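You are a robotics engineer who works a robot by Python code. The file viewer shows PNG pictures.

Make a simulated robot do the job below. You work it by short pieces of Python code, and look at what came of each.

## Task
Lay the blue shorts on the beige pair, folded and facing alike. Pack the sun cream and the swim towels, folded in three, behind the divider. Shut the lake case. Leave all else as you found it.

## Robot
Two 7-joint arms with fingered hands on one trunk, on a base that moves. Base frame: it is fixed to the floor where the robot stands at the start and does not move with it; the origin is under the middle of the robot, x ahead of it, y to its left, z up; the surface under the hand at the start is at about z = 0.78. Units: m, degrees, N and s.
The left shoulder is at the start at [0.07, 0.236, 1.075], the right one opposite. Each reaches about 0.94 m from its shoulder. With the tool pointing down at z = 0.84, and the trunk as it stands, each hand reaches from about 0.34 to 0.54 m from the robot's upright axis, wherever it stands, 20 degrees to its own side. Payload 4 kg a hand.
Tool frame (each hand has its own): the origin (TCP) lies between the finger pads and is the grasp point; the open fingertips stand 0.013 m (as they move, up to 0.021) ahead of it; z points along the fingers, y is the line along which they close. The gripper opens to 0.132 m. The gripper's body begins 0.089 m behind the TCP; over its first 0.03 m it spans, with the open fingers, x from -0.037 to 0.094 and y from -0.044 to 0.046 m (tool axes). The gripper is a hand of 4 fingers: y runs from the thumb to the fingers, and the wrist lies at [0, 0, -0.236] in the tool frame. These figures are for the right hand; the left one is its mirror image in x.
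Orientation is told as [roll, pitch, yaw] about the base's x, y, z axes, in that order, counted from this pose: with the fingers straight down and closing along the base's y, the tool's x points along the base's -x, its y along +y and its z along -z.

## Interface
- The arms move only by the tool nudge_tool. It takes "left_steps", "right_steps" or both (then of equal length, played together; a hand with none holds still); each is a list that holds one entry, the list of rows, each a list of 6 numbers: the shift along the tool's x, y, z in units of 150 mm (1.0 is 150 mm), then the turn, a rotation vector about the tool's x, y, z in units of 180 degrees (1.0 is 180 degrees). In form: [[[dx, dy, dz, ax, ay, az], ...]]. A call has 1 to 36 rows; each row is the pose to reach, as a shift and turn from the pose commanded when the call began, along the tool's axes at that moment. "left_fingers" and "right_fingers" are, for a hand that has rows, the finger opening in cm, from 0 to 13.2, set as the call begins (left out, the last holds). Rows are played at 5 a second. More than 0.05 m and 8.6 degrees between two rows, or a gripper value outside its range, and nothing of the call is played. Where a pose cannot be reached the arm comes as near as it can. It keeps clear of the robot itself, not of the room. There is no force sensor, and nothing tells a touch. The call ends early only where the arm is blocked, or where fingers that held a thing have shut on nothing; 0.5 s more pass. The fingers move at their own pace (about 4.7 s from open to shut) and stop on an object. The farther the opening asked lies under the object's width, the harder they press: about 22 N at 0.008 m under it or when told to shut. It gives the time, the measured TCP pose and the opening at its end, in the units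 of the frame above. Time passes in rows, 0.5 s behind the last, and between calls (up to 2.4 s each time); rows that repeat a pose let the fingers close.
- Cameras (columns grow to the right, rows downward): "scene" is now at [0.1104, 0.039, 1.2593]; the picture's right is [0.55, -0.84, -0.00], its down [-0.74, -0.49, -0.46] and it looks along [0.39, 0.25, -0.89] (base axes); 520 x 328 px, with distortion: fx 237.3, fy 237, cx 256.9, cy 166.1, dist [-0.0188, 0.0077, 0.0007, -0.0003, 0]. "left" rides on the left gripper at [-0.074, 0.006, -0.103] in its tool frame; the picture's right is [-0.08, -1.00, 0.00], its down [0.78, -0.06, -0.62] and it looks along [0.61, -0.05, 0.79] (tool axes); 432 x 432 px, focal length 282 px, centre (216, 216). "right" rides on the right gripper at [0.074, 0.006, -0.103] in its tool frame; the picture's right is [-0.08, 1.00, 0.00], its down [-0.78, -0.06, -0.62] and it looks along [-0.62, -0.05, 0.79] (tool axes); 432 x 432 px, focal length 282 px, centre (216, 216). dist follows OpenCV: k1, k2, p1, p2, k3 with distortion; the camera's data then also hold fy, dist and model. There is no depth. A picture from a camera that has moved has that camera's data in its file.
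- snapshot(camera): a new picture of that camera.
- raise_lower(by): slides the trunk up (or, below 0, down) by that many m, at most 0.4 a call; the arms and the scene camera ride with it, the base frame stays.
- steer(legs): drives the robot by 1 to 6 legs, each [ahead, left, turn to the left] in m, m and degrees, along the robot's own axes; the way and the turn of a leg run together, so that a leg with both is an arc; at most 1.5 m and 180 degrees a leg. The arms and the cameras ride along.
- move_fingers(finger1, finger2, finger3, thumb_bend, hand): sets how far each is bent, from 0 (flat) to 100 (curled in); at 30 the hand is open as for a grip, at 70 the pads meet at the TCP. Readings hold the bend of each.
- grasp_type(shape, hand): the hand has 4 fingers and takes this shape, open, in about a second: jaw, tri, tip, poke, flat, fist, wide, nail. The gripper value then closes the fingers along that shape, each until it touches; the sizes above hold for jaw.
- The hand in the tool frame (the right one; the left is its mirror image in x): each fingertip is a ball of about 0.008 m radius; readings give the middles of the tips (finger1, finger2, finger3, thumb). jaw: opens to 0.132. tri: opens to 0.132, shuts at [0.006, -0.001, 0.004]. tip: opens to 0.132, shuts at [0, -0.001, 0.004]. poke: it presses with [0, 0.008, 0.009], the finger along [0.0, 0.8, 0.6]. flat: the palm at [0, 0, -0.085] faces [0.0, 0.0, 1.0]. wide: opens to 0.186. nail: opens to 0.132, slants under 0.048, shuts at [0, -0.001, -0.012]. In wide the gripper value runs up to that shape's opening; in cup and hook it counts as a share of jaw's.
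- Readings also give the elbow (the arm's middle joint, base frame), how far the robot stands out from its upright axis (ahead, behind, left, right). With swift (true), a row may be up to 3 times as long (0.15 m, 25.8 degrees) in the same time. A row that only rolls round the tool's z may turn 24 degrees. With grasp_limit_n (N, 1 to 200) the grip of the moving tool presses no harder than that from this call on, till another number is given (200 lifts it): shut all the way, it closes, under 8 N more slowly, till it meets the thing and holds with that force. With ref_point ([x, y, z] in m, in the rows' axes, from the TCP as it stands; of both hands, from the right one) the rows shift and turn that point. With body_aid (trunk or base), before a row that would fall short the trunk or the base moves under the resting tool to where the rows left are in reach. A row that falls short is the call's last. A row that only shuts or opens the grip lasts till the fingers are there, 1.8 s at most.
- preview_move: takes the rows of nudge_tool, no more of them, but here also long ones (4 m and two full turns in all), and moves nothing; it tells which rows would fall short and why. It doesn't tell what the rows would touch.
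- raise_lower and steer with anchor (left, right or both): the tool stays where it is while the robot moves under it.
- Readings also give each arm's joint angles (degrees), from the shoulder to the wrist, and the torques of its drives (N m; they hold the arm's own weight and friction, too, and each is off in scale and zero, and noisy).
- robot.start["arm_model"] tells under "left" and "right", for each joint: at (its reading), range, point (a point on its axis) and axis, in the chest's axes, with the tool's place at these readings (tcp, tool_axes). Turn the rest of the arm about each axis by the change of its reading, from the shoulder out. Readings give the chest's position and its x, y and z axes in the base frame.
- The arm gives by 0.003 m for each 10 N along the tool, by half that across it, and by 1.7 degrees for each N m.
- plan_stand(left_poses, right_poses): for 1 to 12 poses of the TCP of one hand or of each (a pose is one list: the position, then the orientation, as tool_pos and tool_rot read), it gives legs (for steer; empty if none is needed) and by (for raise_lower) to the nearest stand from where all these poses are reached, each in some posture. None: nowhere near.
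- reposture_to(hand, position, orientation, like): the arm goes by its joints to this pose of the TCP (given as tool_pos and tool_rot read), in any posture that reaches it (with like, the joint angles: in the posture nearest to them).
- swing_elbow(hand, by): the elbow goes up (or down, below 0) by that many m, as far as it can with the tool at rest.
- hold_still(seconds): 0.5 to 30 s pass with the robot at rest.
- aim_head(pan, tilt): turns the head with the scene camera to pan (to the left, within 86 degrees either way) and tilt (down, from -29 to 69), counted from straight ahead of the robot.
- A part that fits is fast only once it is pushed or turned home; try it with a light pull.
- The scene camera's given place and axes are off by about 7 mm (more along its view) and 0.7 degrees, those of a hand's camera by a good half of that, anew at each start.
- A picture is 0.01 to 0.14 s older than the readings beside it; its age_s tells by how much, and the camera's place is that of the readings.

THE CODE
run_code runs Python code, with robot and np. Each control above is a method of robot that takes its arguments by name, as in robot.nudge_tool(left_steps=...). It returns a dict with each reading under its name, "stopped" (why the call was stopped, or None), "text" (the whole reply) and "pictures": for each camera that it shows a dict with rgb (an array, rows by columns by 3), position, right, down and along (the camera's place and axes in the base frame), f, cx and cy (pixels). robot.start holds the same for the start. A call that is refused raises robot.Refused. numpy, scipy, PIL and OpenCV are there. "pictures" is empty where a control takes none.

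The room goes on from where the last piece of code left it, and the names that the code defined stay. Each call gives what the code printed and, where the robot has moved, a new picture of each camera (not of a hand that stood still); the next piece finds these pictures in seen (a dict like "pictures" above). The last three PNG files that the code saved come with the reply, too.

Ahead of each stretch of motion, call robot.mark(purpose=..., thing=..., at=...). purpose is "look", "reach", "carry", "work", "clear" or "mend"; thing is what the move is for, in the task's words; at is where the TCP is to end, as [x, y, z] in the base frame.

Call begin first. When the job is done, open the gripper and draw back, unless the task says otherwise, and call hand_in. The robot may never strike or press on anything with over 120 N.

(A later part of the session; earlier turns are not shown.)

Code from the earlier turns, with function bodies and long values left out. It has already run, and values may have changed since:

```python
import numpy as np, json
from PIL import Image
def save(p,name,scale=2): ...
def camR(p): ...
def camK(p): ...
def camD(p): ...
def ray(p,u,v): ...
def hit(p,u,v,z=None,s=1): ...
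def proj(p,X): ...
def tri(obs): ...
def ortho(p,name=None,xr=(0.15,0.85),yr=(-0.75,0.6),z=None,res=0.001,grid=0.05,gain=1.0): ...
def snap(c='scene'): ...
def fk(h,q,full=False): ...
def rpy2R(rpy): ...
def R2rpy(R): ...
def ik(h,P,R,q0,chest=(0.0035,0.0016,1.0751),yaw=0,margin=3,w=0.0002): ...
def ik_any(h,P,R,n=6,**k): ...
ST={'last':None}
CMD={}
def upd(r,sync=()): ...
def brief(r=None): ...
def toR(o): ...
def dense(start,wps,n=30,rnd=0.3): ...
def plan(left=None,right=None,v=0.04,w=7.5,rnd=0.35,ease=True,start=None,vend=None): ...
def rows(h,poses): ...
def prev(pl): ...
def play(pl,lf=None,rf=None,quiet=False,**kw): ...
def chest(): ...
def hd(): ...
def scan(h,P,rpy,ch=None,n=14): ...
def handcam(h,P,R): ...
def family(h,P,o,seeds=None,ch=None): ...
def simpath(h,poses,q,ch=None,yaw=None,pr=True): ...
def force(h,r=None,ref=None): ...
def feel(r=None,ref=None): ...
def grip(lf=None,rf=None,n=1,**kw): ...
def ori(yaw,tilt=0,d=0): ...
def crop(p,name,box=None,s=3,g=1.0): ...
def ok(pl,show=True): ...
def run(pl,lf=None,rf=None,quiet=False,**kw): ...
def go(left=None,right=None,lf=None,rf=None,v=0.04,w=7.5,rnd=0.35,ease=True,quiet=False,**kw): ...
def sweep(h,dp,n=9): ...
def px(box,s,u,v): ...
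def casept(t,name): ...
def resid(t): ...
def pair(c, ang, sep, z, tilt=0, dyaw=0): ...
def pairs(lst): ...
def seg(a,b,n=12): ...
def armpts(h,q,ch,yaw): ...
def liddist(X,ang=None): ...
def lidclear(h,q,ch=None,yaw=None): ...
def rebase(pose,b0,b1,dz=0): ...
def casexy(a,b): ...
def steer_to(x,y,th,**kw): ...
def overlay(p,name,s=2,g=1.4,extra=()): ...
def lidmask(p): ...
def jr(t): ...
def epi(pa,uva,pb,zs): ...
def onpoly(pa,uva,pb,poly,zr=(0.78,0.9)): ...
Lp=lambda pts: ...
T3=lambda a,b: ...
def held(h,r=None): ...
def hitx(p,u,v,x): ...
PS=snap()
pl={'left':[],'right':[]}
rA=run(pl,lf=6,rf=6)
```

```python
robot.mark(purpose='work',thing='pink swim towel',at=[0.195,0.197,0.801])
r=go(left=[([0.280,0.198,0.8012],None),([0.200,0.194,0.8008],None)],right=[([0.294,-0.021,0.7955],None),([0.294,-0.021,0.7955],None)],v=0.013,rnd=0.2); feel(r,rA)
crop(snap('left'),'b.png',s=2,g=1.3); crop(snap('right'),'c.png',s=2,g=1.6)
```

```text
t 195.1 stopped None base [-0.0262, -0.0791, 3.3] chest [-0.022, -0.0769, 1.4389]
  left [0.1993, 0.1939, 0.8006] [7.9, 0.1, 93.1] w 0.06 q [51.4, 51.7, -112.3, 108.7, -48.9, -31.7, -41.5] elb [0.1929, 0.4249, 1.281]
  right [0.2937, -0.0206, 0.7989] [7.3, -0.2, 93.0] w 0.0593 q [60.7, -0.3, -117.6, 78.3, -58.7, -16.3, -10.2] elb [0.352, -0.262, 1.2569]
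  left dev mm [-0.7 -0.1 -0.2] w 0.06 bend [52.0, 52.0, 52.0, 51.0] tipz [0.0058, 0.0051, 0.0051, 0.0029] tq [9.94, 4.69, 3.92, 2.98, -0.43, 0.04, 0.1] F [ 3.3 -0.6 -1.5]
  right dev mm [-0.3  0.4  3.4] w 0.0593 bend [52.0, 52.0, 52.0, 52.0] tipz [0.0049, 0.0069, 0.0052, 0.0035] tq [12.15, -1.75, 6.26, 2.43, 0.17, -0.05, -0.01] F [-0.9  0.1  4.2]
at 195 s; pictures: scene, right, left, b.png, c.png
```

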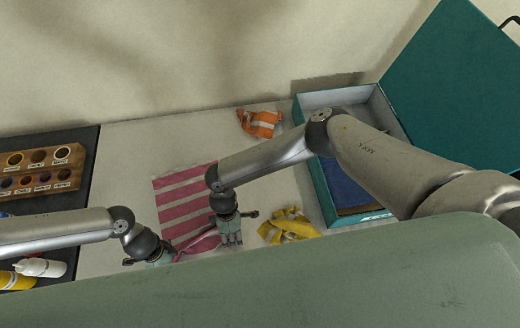

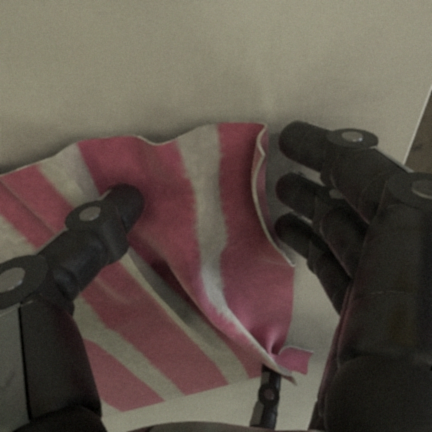

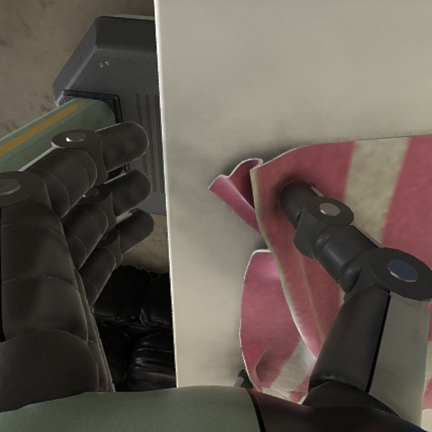

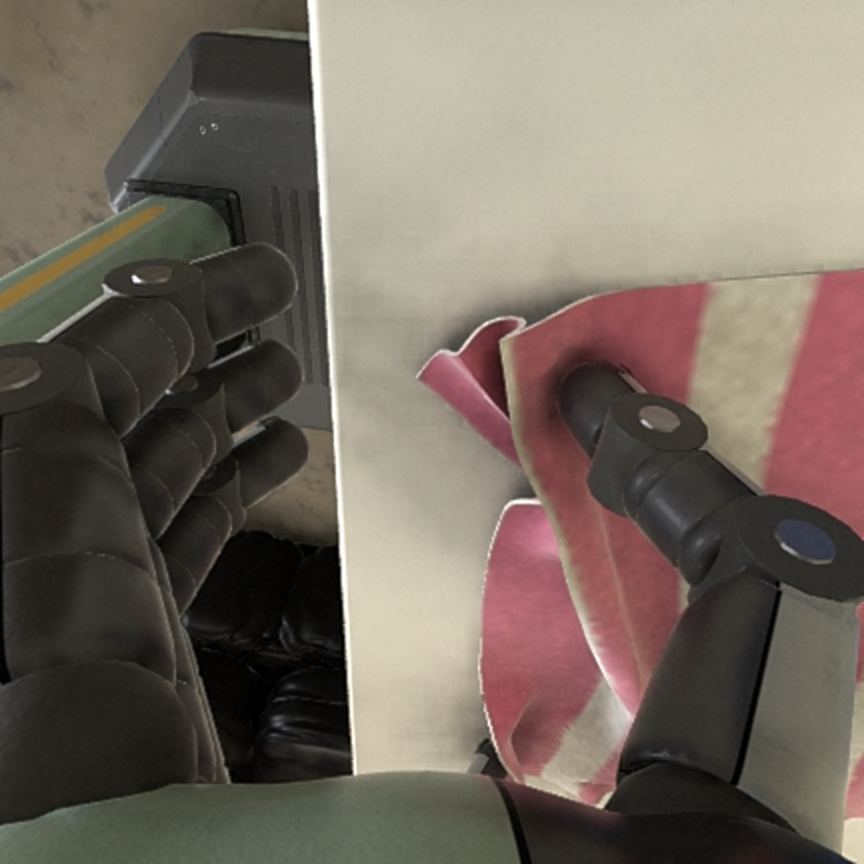

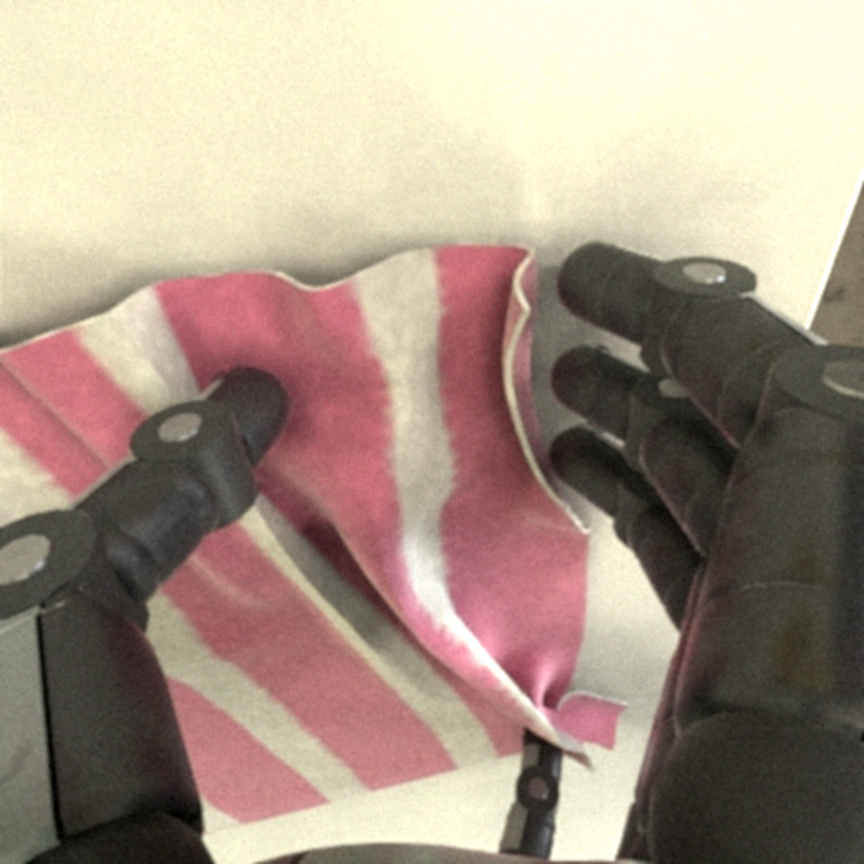

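```python
robot.mark(purpose='mend',thing='pink swim towel',at=[0.215,0.185,0.835])
PL23=snap('left'); PR23=snap('right')
r=go(left=[([0.202,0.194,0.825],ori(95,-4,5)),([0.222,0.19,0.835],ori(100,0))],right=[([0.294,-0.021,0.815],None),([0.287,-0.024,0.825],ori(93,-2,3))],lf=3.6,rf=3.6,v=0.015)
PL24=snap('left'); PR24=snap('right'); crop(PL24,'b.png',s=3,g=1.3); crop(PR24,'c.png',s=2,g=1.6)
ortho(snap(),'a.png',xr=(0.2,0.85),yr=(-0.2,0.4),z=0.785,res=0.0007,gain=1.4);
```

```text
t 196.6 stopped None base [-0.0261, -0.0791, 3.3] chest [-0.0217, -0.0766, 1.4389]
  left [0.2214, 0.1899, 0.8352] [0.1, 0.1, 100.1] w 0.0356 q [52.2, 56.0, -110.3, 117.1, -47.6, -40.4, -34.3] elb [0.1799, 0.441, 1.2959]
  right [0.2871, -0.0239, 0.8267] [1.7, -0.2, 93.1] w 0.0364 q [62.9, 1.3, -117.3, 88.7, -61.2, -24.9, -2.6] elb [0.3602, -0.272, 1.268]
at 197 s; pictures: scene, right, left, b.png, c.png, a.png
```

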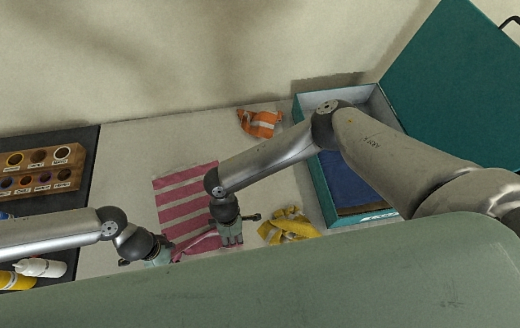

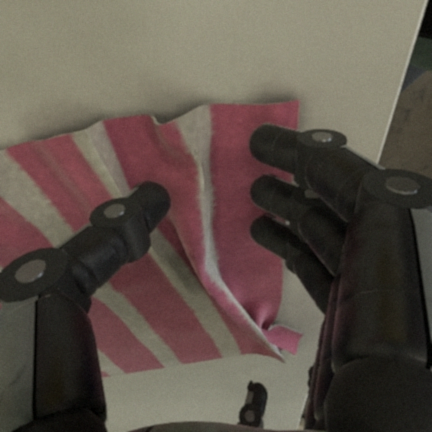

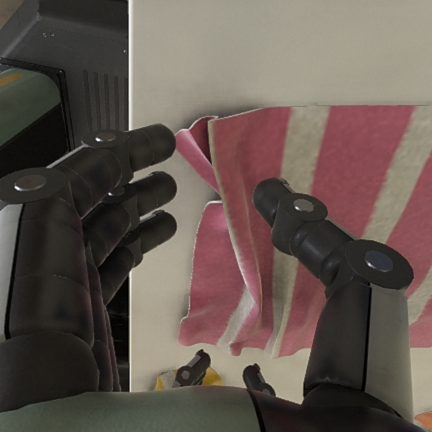

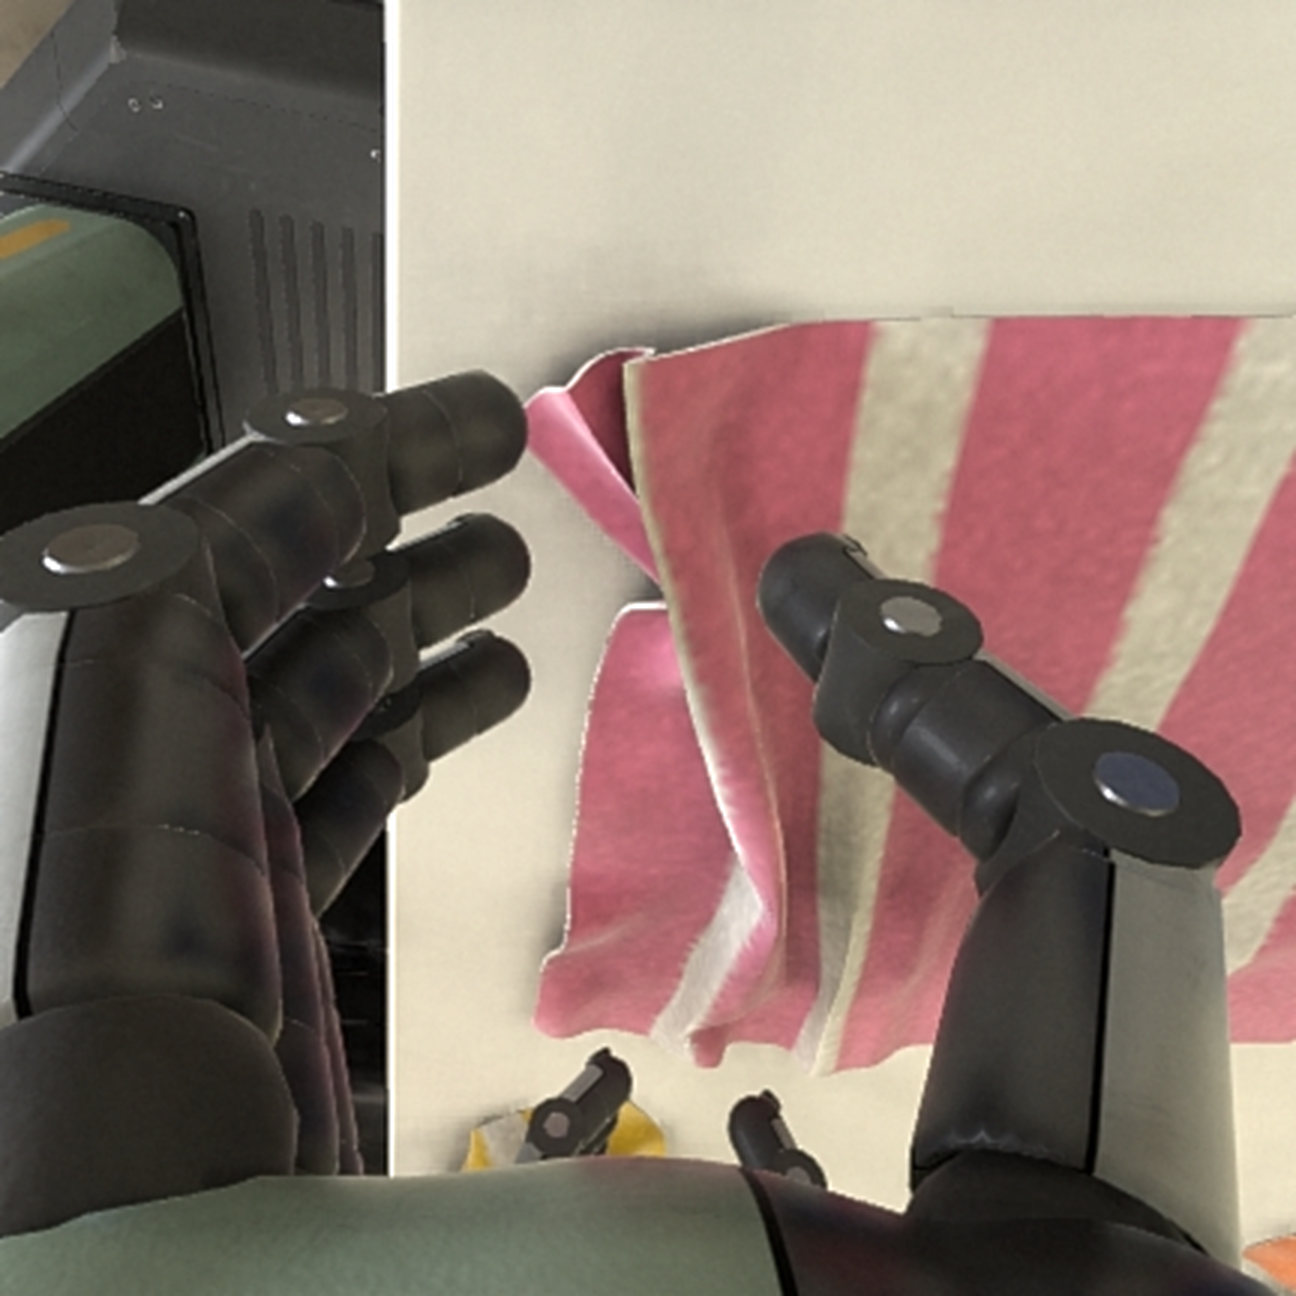

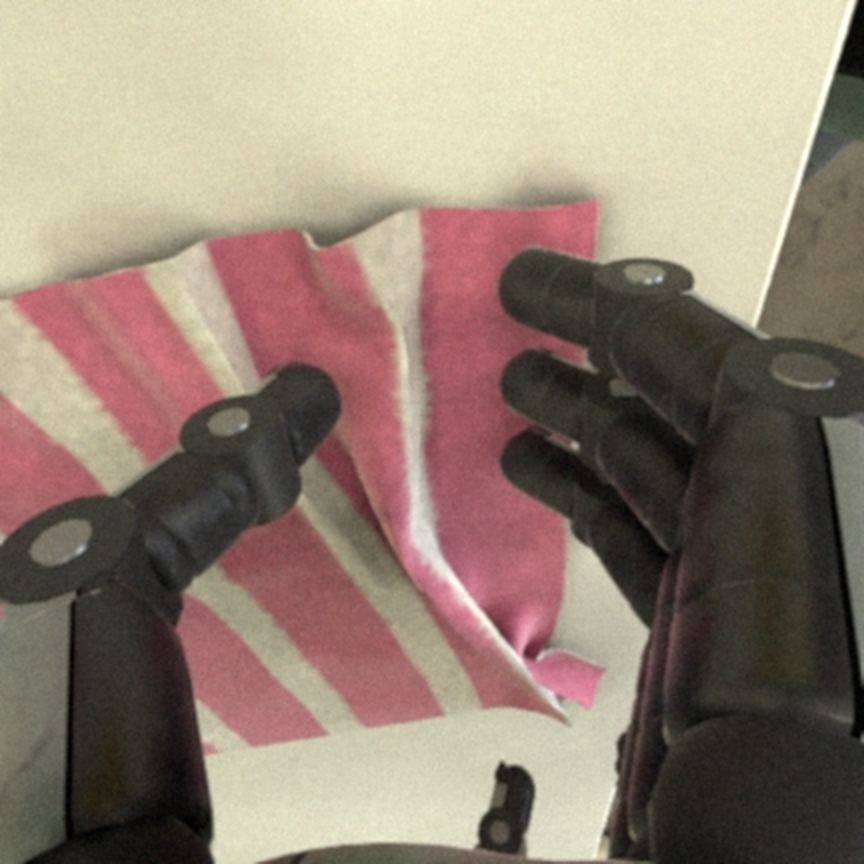

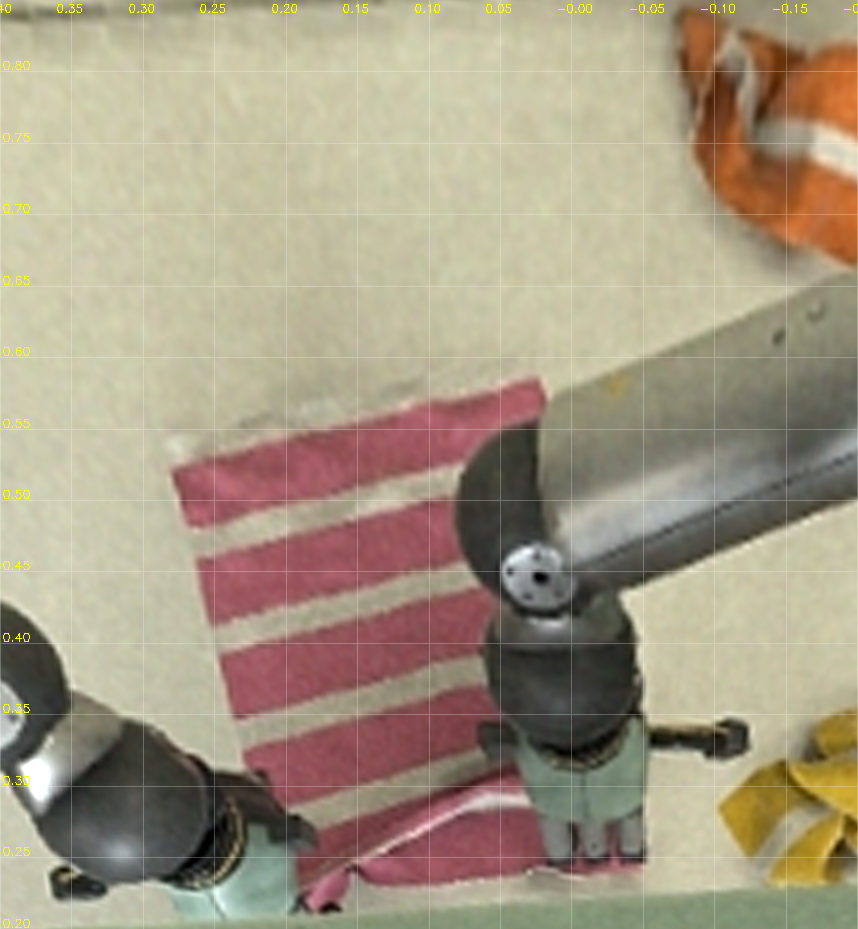

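```python
robot.mark(purpose='reach',thing='pink swim towel',at=[0.569,0.039,0.85])
r=go(left=[([0.25,0.17,0.87],ori(100)),([0.425,0.09,0.86],ori(102))],right=[([0.31,-0.04,0.87],ori(95)),([0.475,-0.13,0.86],ori(102))],lf=4.0,rf=4.0,rnd=0.6,quiet=True)
r=steer_to(0.06,0.07,5)
PL25=snap('left'); PR25=snap('right')
a=ortho(PL25,xr=(0.42,0.68),yr=(0.1,0.36),z=0.783,res=0.0004,grid=0.02,gain=1.2); b=ortho(PR25,xr=(0.42,0.68),yr=(-0.06,0.2),z=0.783,res=0.0004,grid=0.02,gain=1.5)
Image.fromarray(np.hstack([a,b])).save('a.png')
```

```text
t 201.5 stopped None base [0.0647, 0.0715, 5.2] chest [0.0687, 0.072, 1.438]
  left [0.5079, 0.2518, 0.8599] [-0.1, 0.1, 103.5] w 0.0398 q [63.5, 29.3, -100.4, 88.7, -65.1, -22.6, -25.1] elb [0.38, 0.4778, 1.291]
  right [0.5629, 0.0336, 0.8614] [-0.3, 0.0, 103.5] w 0.0401 q [75.2, 14.6, -118.1, 79.5, -56.0, -9.1, -32.6] elb [0.4851, -0.1901, 1.3359]
at 201 s; pictures: scene, right, left, a.png
```

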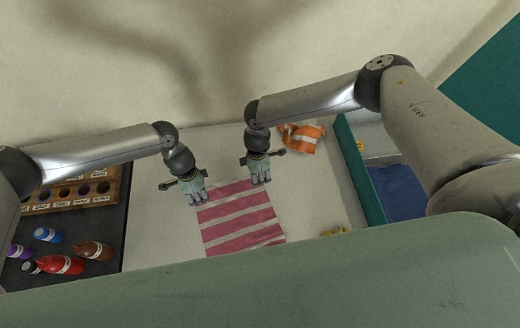

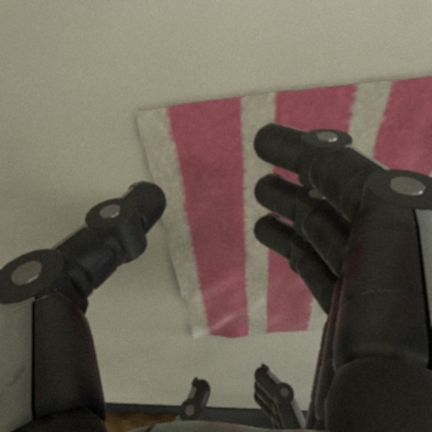

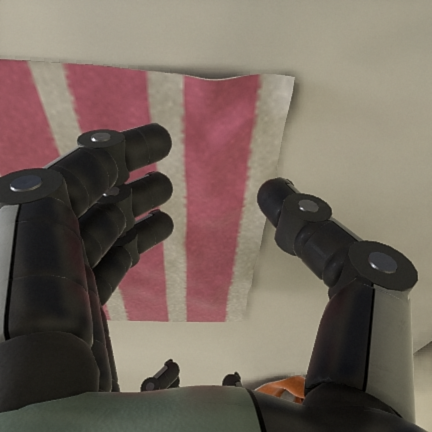

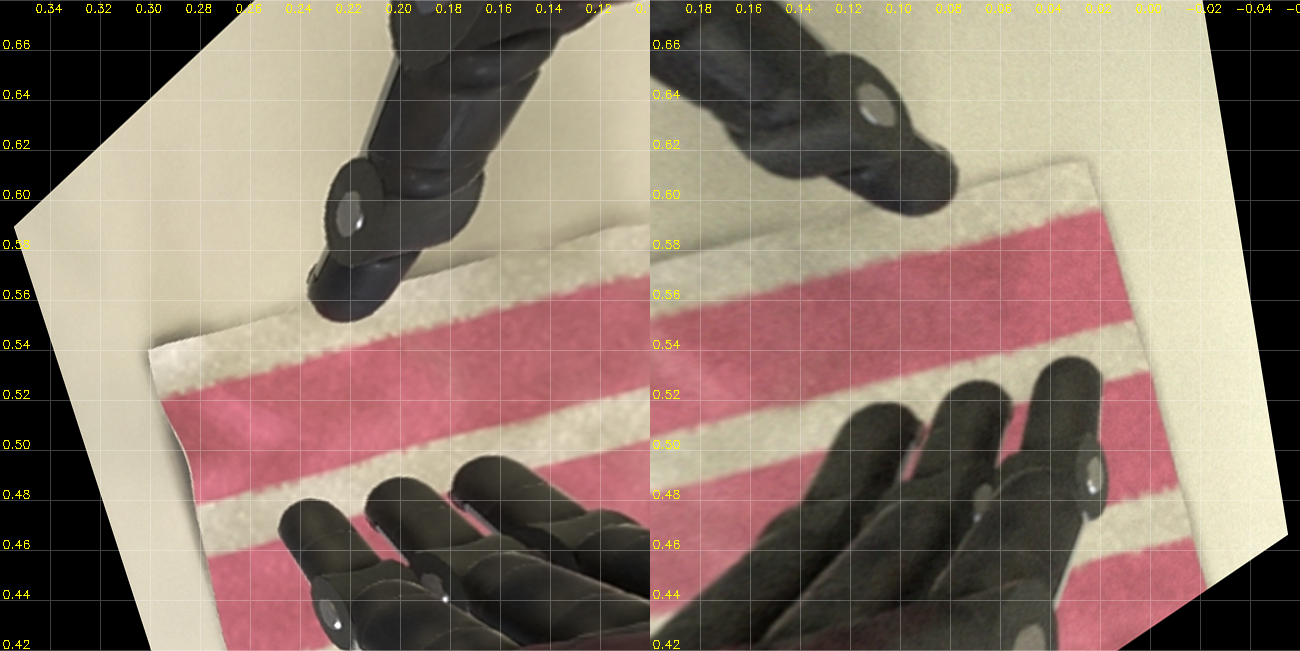

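```python
ps=snap('scene'); pl_=snap('left'); pr_=snap('right')
from PIL import Image
Image.fromarray(ps['rgb']).resize((1040,656),Image.LANCZOS).save('s.png')
Image.fromarray(pl_['rgb']).resize((864,864),Image.LANCZOS).save('l.png')
Image.fromarray(pr_['rgb']).resize((864,864),Image.LANCZOS).save('r.png')
```

```text
at 201 s; pictures: s.png, l.png, r.png
```

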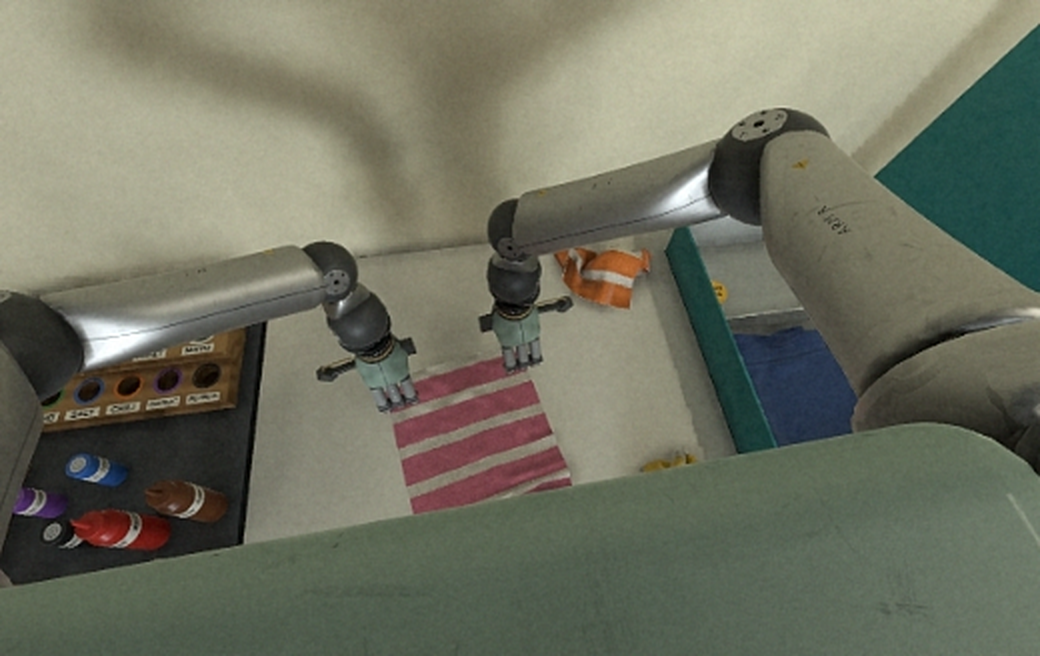

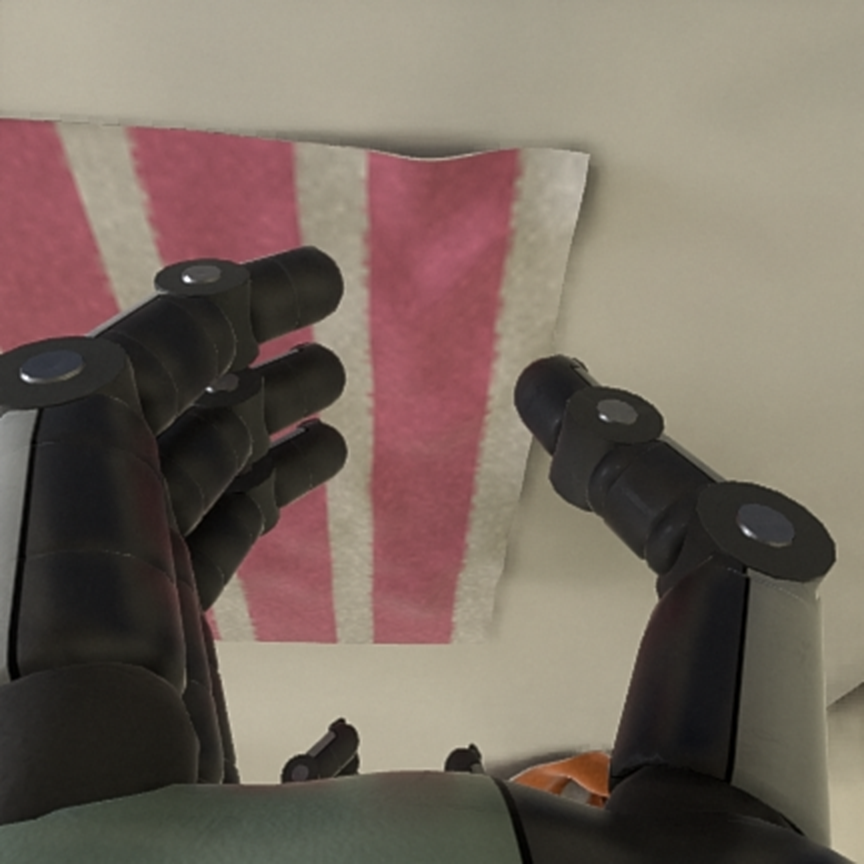

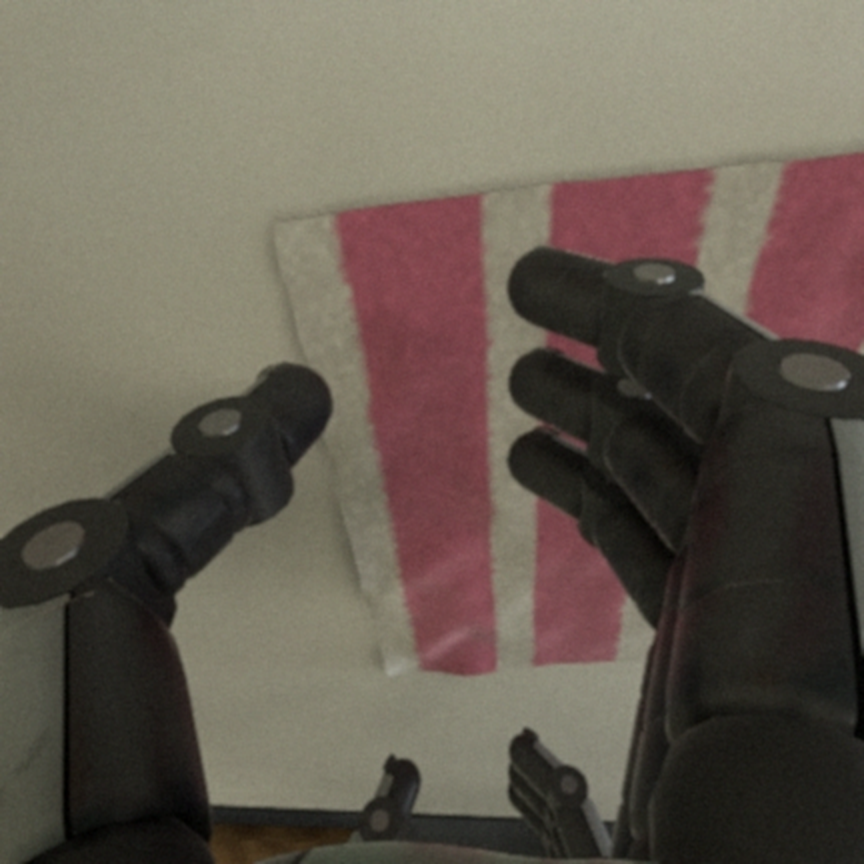

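```python
ortho(ps,'o1.png',xr=(0.2,0.9),yr=(-0.4,0.5),z=0.783,res=0.001,gain=1.2)
ortho(pl_,'o2.png',xr=(0.3,0.7),yr=(-0.05,0.4),z=0.783,res=0.0005,gain=1.2)
ortho(pr_,'o3.png',xr=(0.3,0.7),yr=(-0.05,0.4),z=0.783,res=0.0005,gain=1.2)
brief()
```

```text
t 201.5 stopped None base [0.0647, 0.0715, 5.2] chest [0.0687, 0.072, 1.438]
  left [0.5079, 0.2518, 0.8599] [-0.1, 0.1, 103.5] w 0.0398 q [63.5, 29.3, -100.4, 88.7, -65.1, -22.6, -25.1] elb [0.38, 0.4778, 1.291]
  right [0.5629, 0.0336, 0.8614] [-0.3, 0.0, 103.5] w 0.0401 q [75.2, 14.6, -118.1, 79.5, -56.0, -9.1, -32.6] elb [0.4851, -0.1901, 1.3359]
at 201 s; pictures: o1.png, o2.png, o3.png
```

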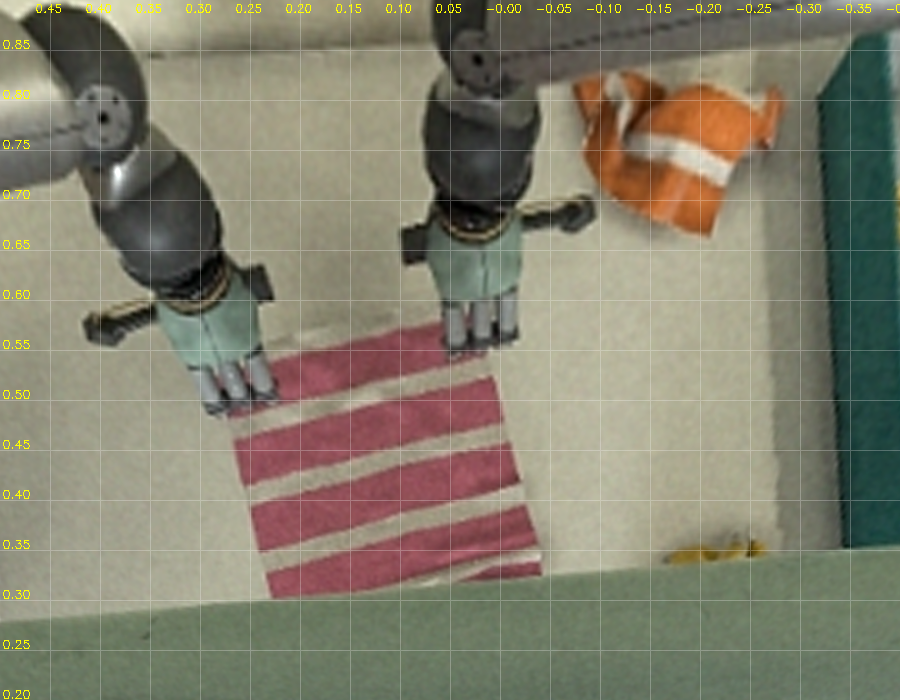

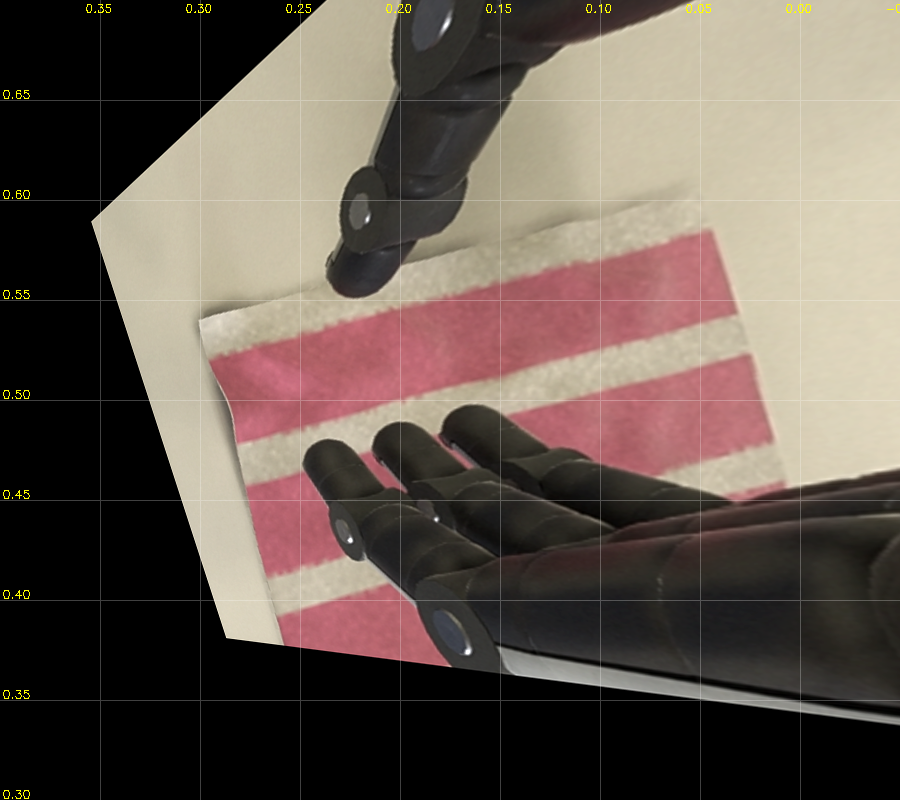

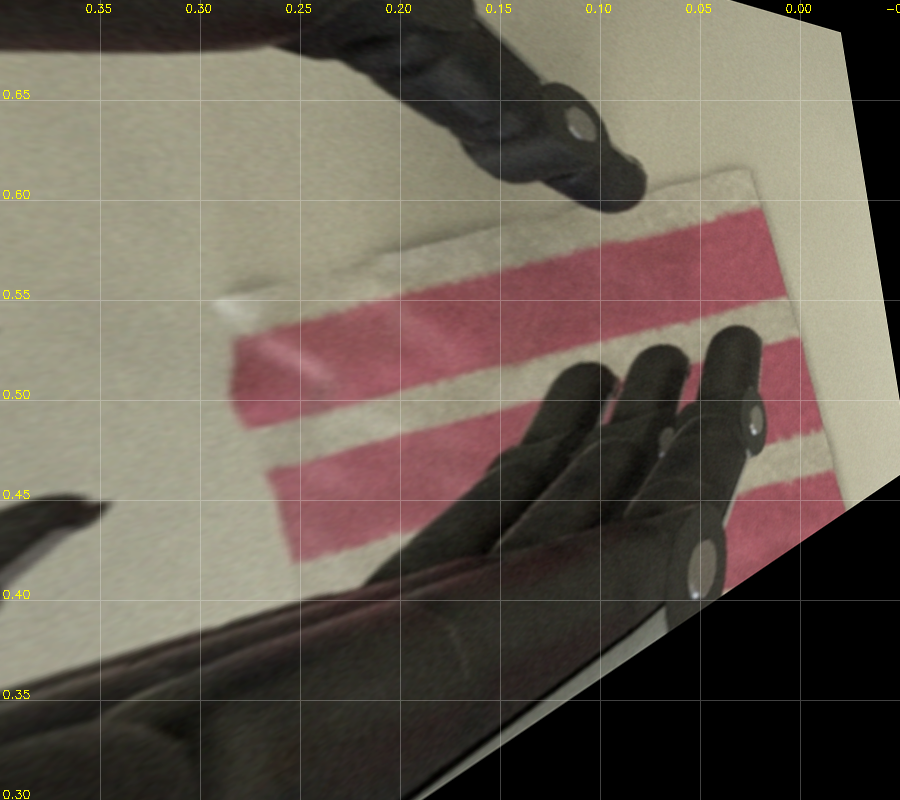

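```python
robot.mark(purpose='reach',thing='pink swim towel, far corners',at=[0.515,0.264,0.791])
R=ori(105,-1,15)   # slight tilt
pL=np.array([0.515,0.264,0.7905]); pR=np.array([0.577,0.040,0.7905])
ref=ST['last']
r=go(left=[(pL+[0,0,0.02],R),(pL,R)],right=[(pR+[0,0,0.02],R),(pR,R)],v=0.025)
feel(r,ref)
```

```text
t 202.7 stopped None base [0.0646, 0.0713, 5.2] chest [0.0646, 0.0707, 1.4385]
  left [0.5155, 0.2635, 0.7949] [0.5, -0.2, 104.8] w 0.0404 q [58.3, 25.4, -102.5, 74.5, -57.0, -20.2, -33.9] elb [0.374, 0.4549, 1.261]
  right [0.5772, 0.0394, 0.795] [0.5, 0.1, 104.8] w 0.0406 q [67.6, 6.9, -121.1, 60.1, -50.7, -3.7, -41.8] elb [0.468, -0.1461, 1.291]
  left dev mm [ 0.5 -0.5  4.4] w 0.0404 bend [58.0, 58.0, 58.0, 58.0] tipz [0.0049, 0.0062, 0.005, 0.0035] tq [13.33, -0.11, 3.94, 0.88, -0.02, 0.28, 0.16] F [-0.3  1.3 12.1]
  right dev mm [ 0.2 -0.6  4.5] w 0.0406 bend [58.0, 58.0, 58.0, 58.0] tipz [0.0048, 0.0052, 0.0056, 0.003] tq [13.01, 0.06, 4.34, -0.29, -0.02, 0.06, 0.04] F [-2.3 -1.3 11.7]
at 203 s; pictures: scene, right, left
```

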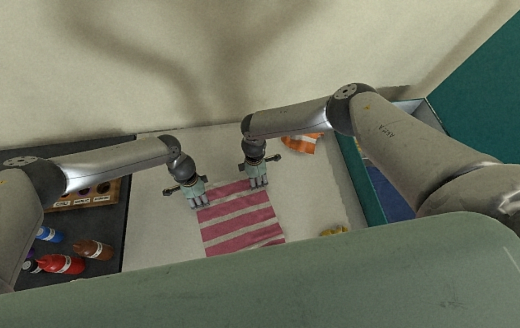

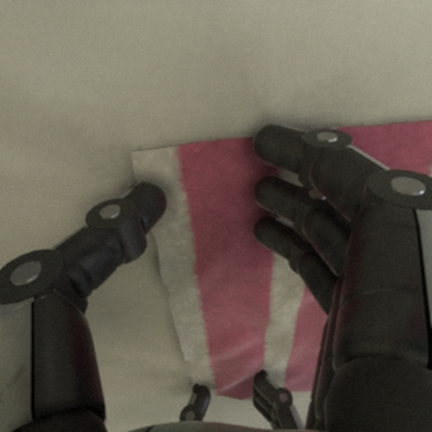

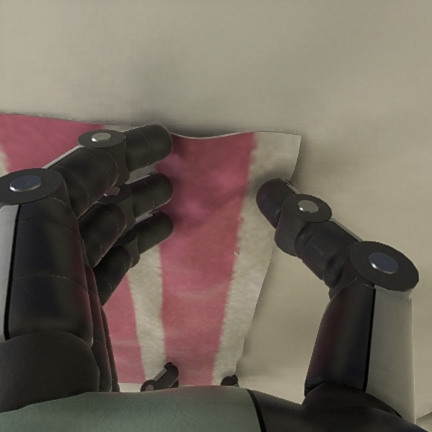

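```python
def pinch(hands=('left','right'),n=8,up=0.0028,shift=None,**kw):
    pl={}
    for h in hands:
        p,R=CMD[h]; s=np.zeros(3) if shift is None else np.array(shift[h] if isinstance(shift,dict) else shift)
        pl[h]=[(p+s*min(1,(i+1)/(n-1))+np.array([0,0,up*np.clip((i-3)/(n-4),0,1)]),R) for i in range(n+1)]
    r=play(pl,0 if 'left' in hands else None,0 if 'right' in hands else None,quiet=True,**kw)
    for h in hands: print(h,held(h),r[h+'_width'],r[h+'_bend'])
    return r
r=pinch(grasp_limit_n=12)
feel(r,ref)
def show(r=None,cams=('left','right'),s=2,g=1.3):
    for c in cams:
        p=snap(c); globals()['P_'+c]=p; crop(p,c[0]+'.png',None,s,g)
show()
```

```text
left {'dy': np.float64(0.0175), 'dz': np.float64(0.0023), 'dist': np.float64(0.0177)} 0.0001 [74.0, 71.0, 74.0, 67.0]
right {'dy': np.float64(0.0165), 'dz': np.float64(0.0021), 'dist': np.float64(0.0167)} 0.0 [74.0, 71.0, 74.0, 69.0]
  left dev mm [ 0.9 -1.7  2.2] w 0.0001 bend [74.0, 71.0, 74.0, 67.0] tipz [0.0031, 0.0053, 0.003, 0.003] tq [14.4, 1.42, 4.64, 0.64, -0.37, -0.07, 0.08] F [-0.1 -0.7  8.4]
  right dev mm [1.3 0.7 2.7] w 0.0 bend [74.0, 71.0, 74.0, 69.0] tipz [0.0026, 0.0062, 0.003, 0.0041] tq [12.41, 0.61, 4.96, -0.72, -0.61, -0.03, 0.0] F [-2.1 -0.8 11.9]
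at 209 s; pictures: scene, right, left, l.png, r.png
```

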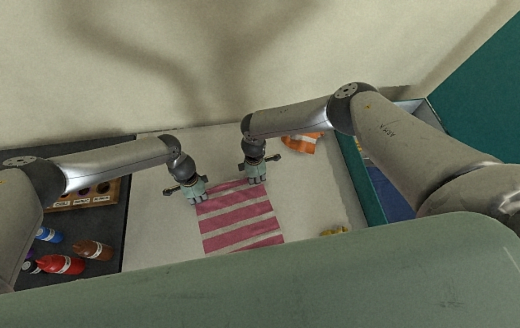

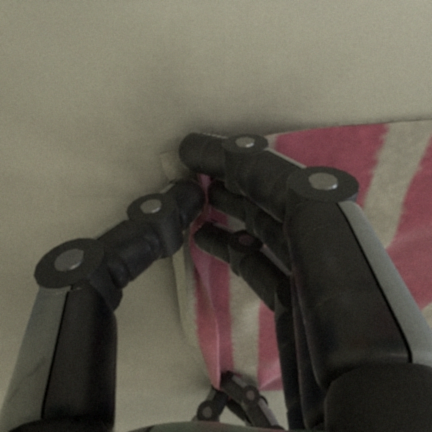

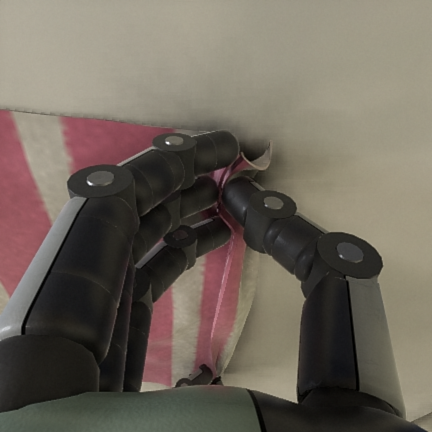

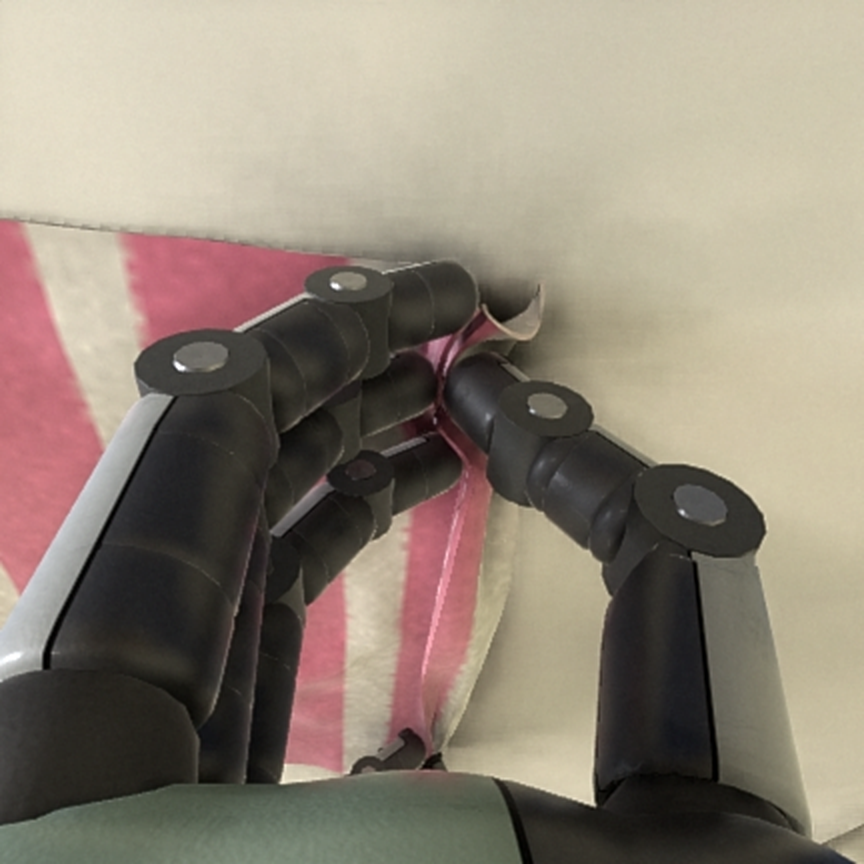

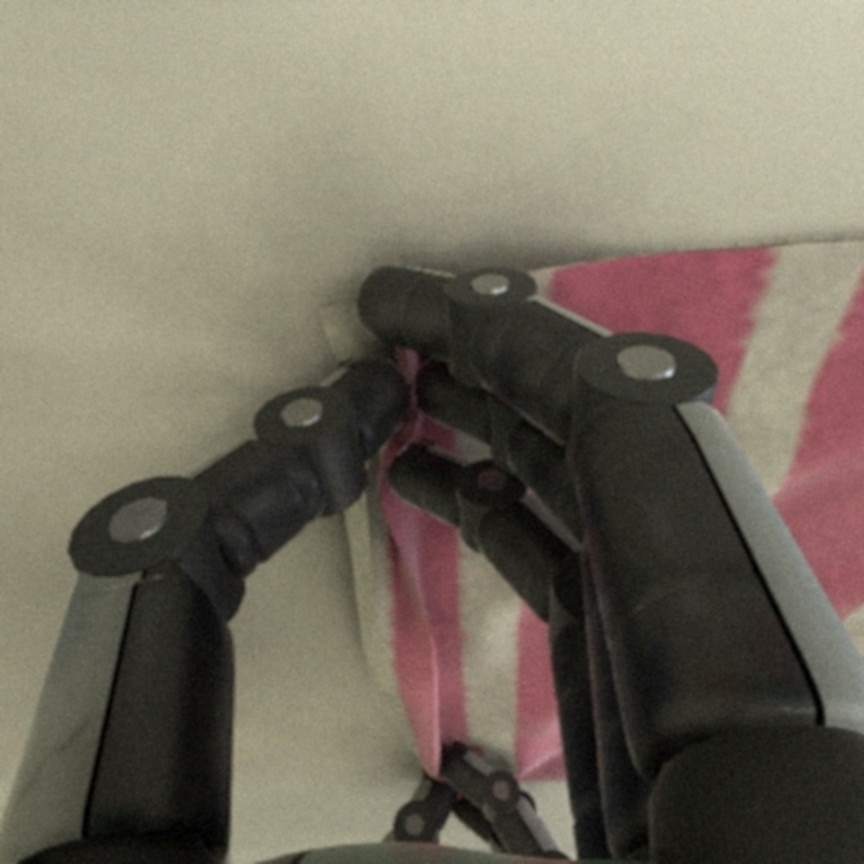

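```python
sep=np.linalg.norm(CMD['left'][0][:2]-CMD['right'][0][:2]); print(sep)
robot.mark(purpose='work',thing='pink swim towel, straighten it',at=[0.665,0.15,0.83])
r=go(**pairs([((0.565,0.153),103,sep,0.825,0),((0.62,0.15),96,sep,0.835,0),((0.675,0.15),93.2,sep,0.83,0)]),v=0.03)
print(held('left'),held('right'))
show(cams=('scene','left','right'))
ortho(P_scene,'s.png',xr=(0.2,0.9),yr=(-0.4,0.5),z=0.783,res=0.001,gain=1.2);
```

```text
0.23242202993692315
t 211.8 stopped None base [0.0646, 0.0713, 5.2] chest [0.0685, 0.0706, 1.4379]
  left [0.671, 0.2642, 0.8293] [-0.2, -0.3, 93.1] w 0.0 q [65.4, 1.6, -107.7, 25.8, -59.7, 4.0, -62.6] elb [0.4239, 0.3181, 1.285]
  right [0.6809, 0.0335, 0.831] [-0.2, 0.0, 93.3] w 0.0 q [68.3, -2.5, -120.5, 31.3, -55.3, 11.2, -44.9] elb [0.463, -0.0892, 1.2959]
{'dy': np.float64(0.0156), 'dz': np.float64(0.0043), 'dist': np.float64(0.0162)} {'dy': np.float64(0.0187), 'dz': np.float64(0.0026), 'dist': np.float64(0.0189)}
at 212 s; pictures: scene, right, left, l.png, r.png, s.png
```

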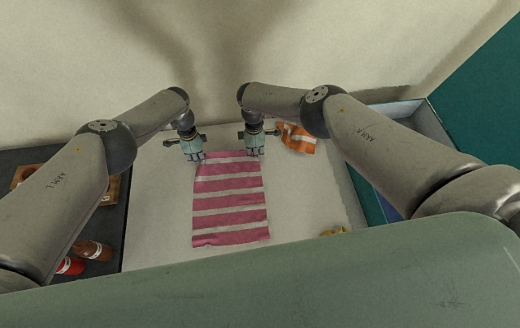

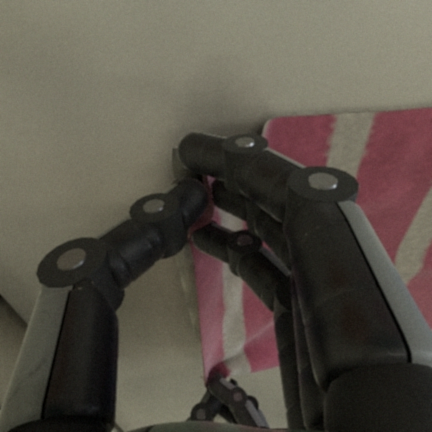

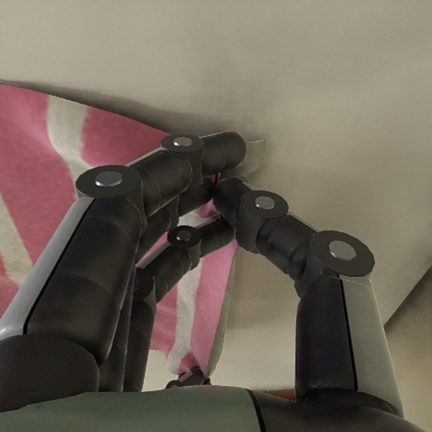

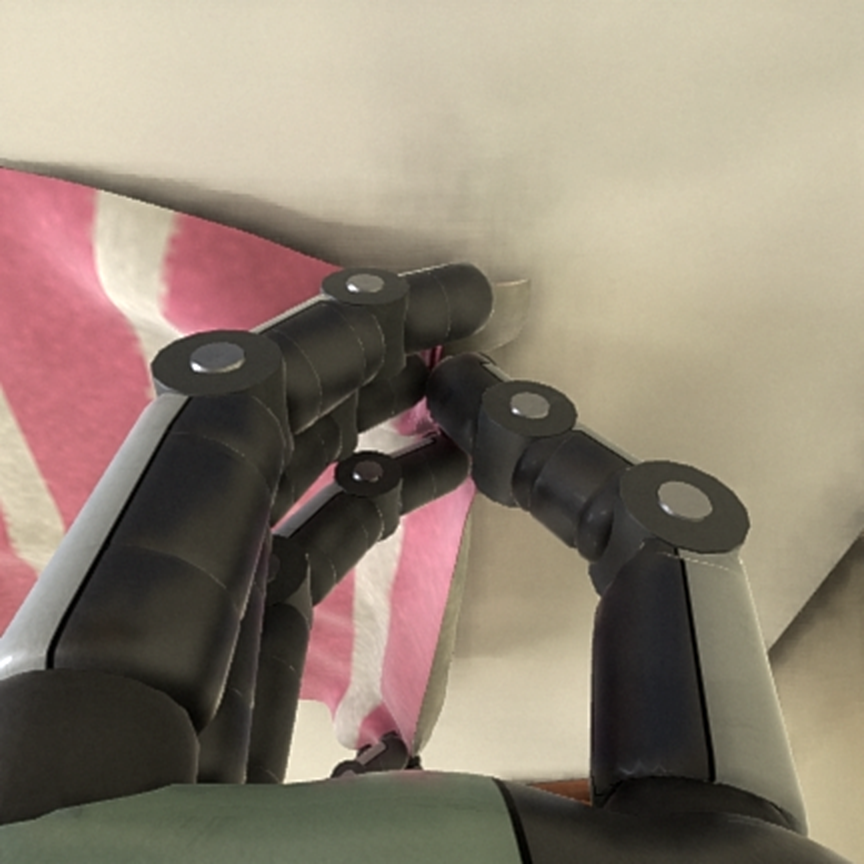

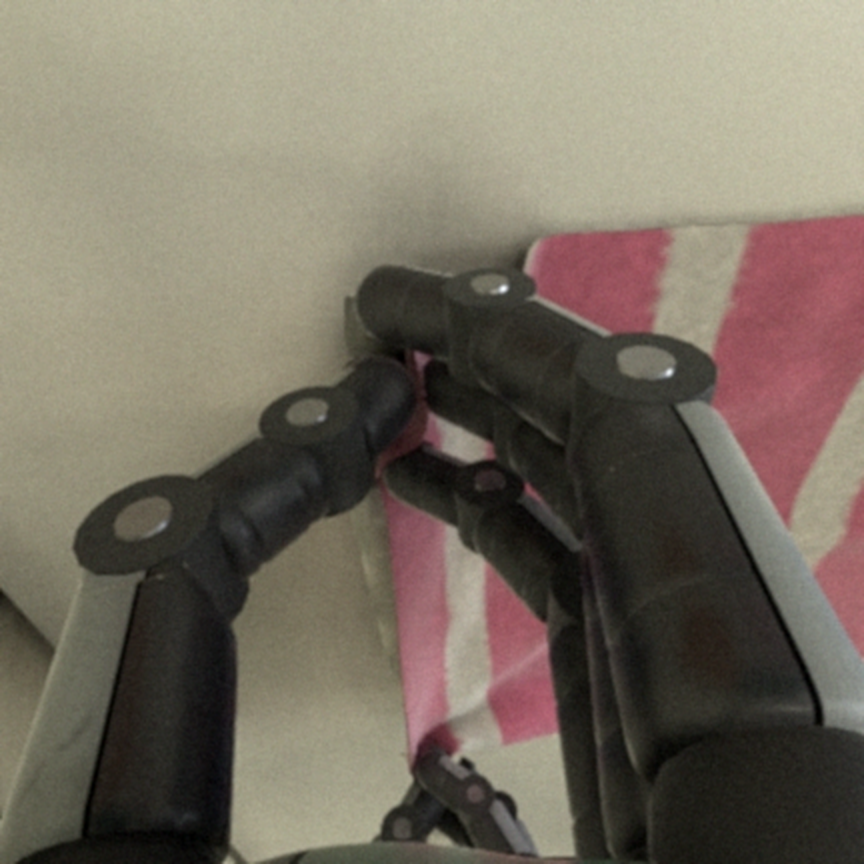

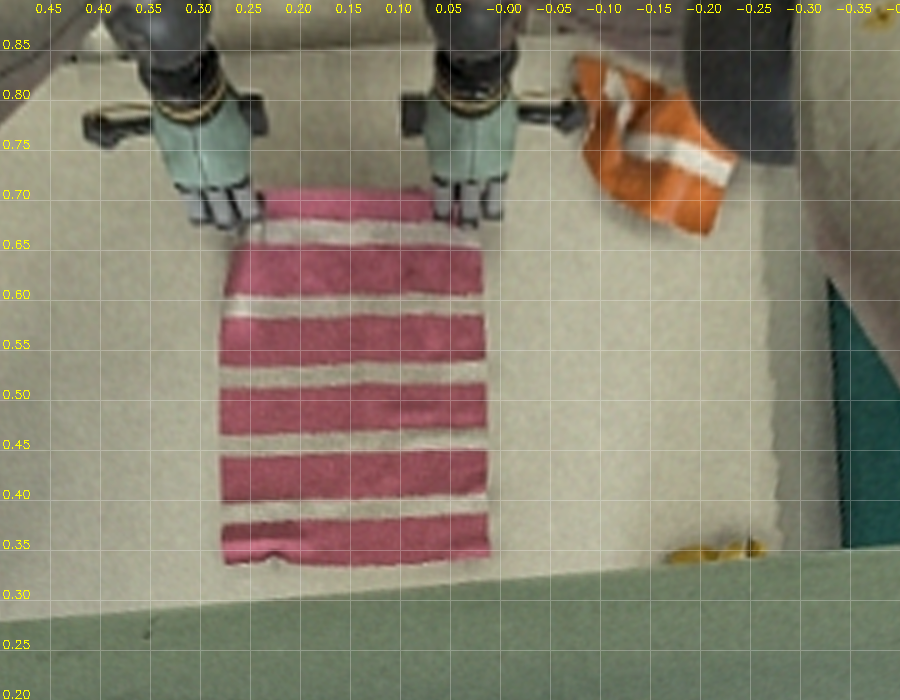

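```python
imgs=[snap('scene') for _ in range(6)]
p=dict(imgs[0]); p['rgb']=np.mean([i['rgb'] for i in imgs],0).astype(np.uint8); P_scene=p
def avg(c,n=5):
    im=[snap(c) for _ in range(n)]; p=dict(im[0]); p['rgb']=np.mean([i['rgb'] for i in im],0).astype(np.uint8); return p
ortho(p,'s.png',xr=(0.27,0.75),yr=(-0.05,0.35),z=0.783,res=0.0005,gain=1.3,grid=0.05);
crop(p,'s2.png',(170,130,290,260),8,1.3)
```

```text
at 212 s; pictures: s.png, s2.png
```

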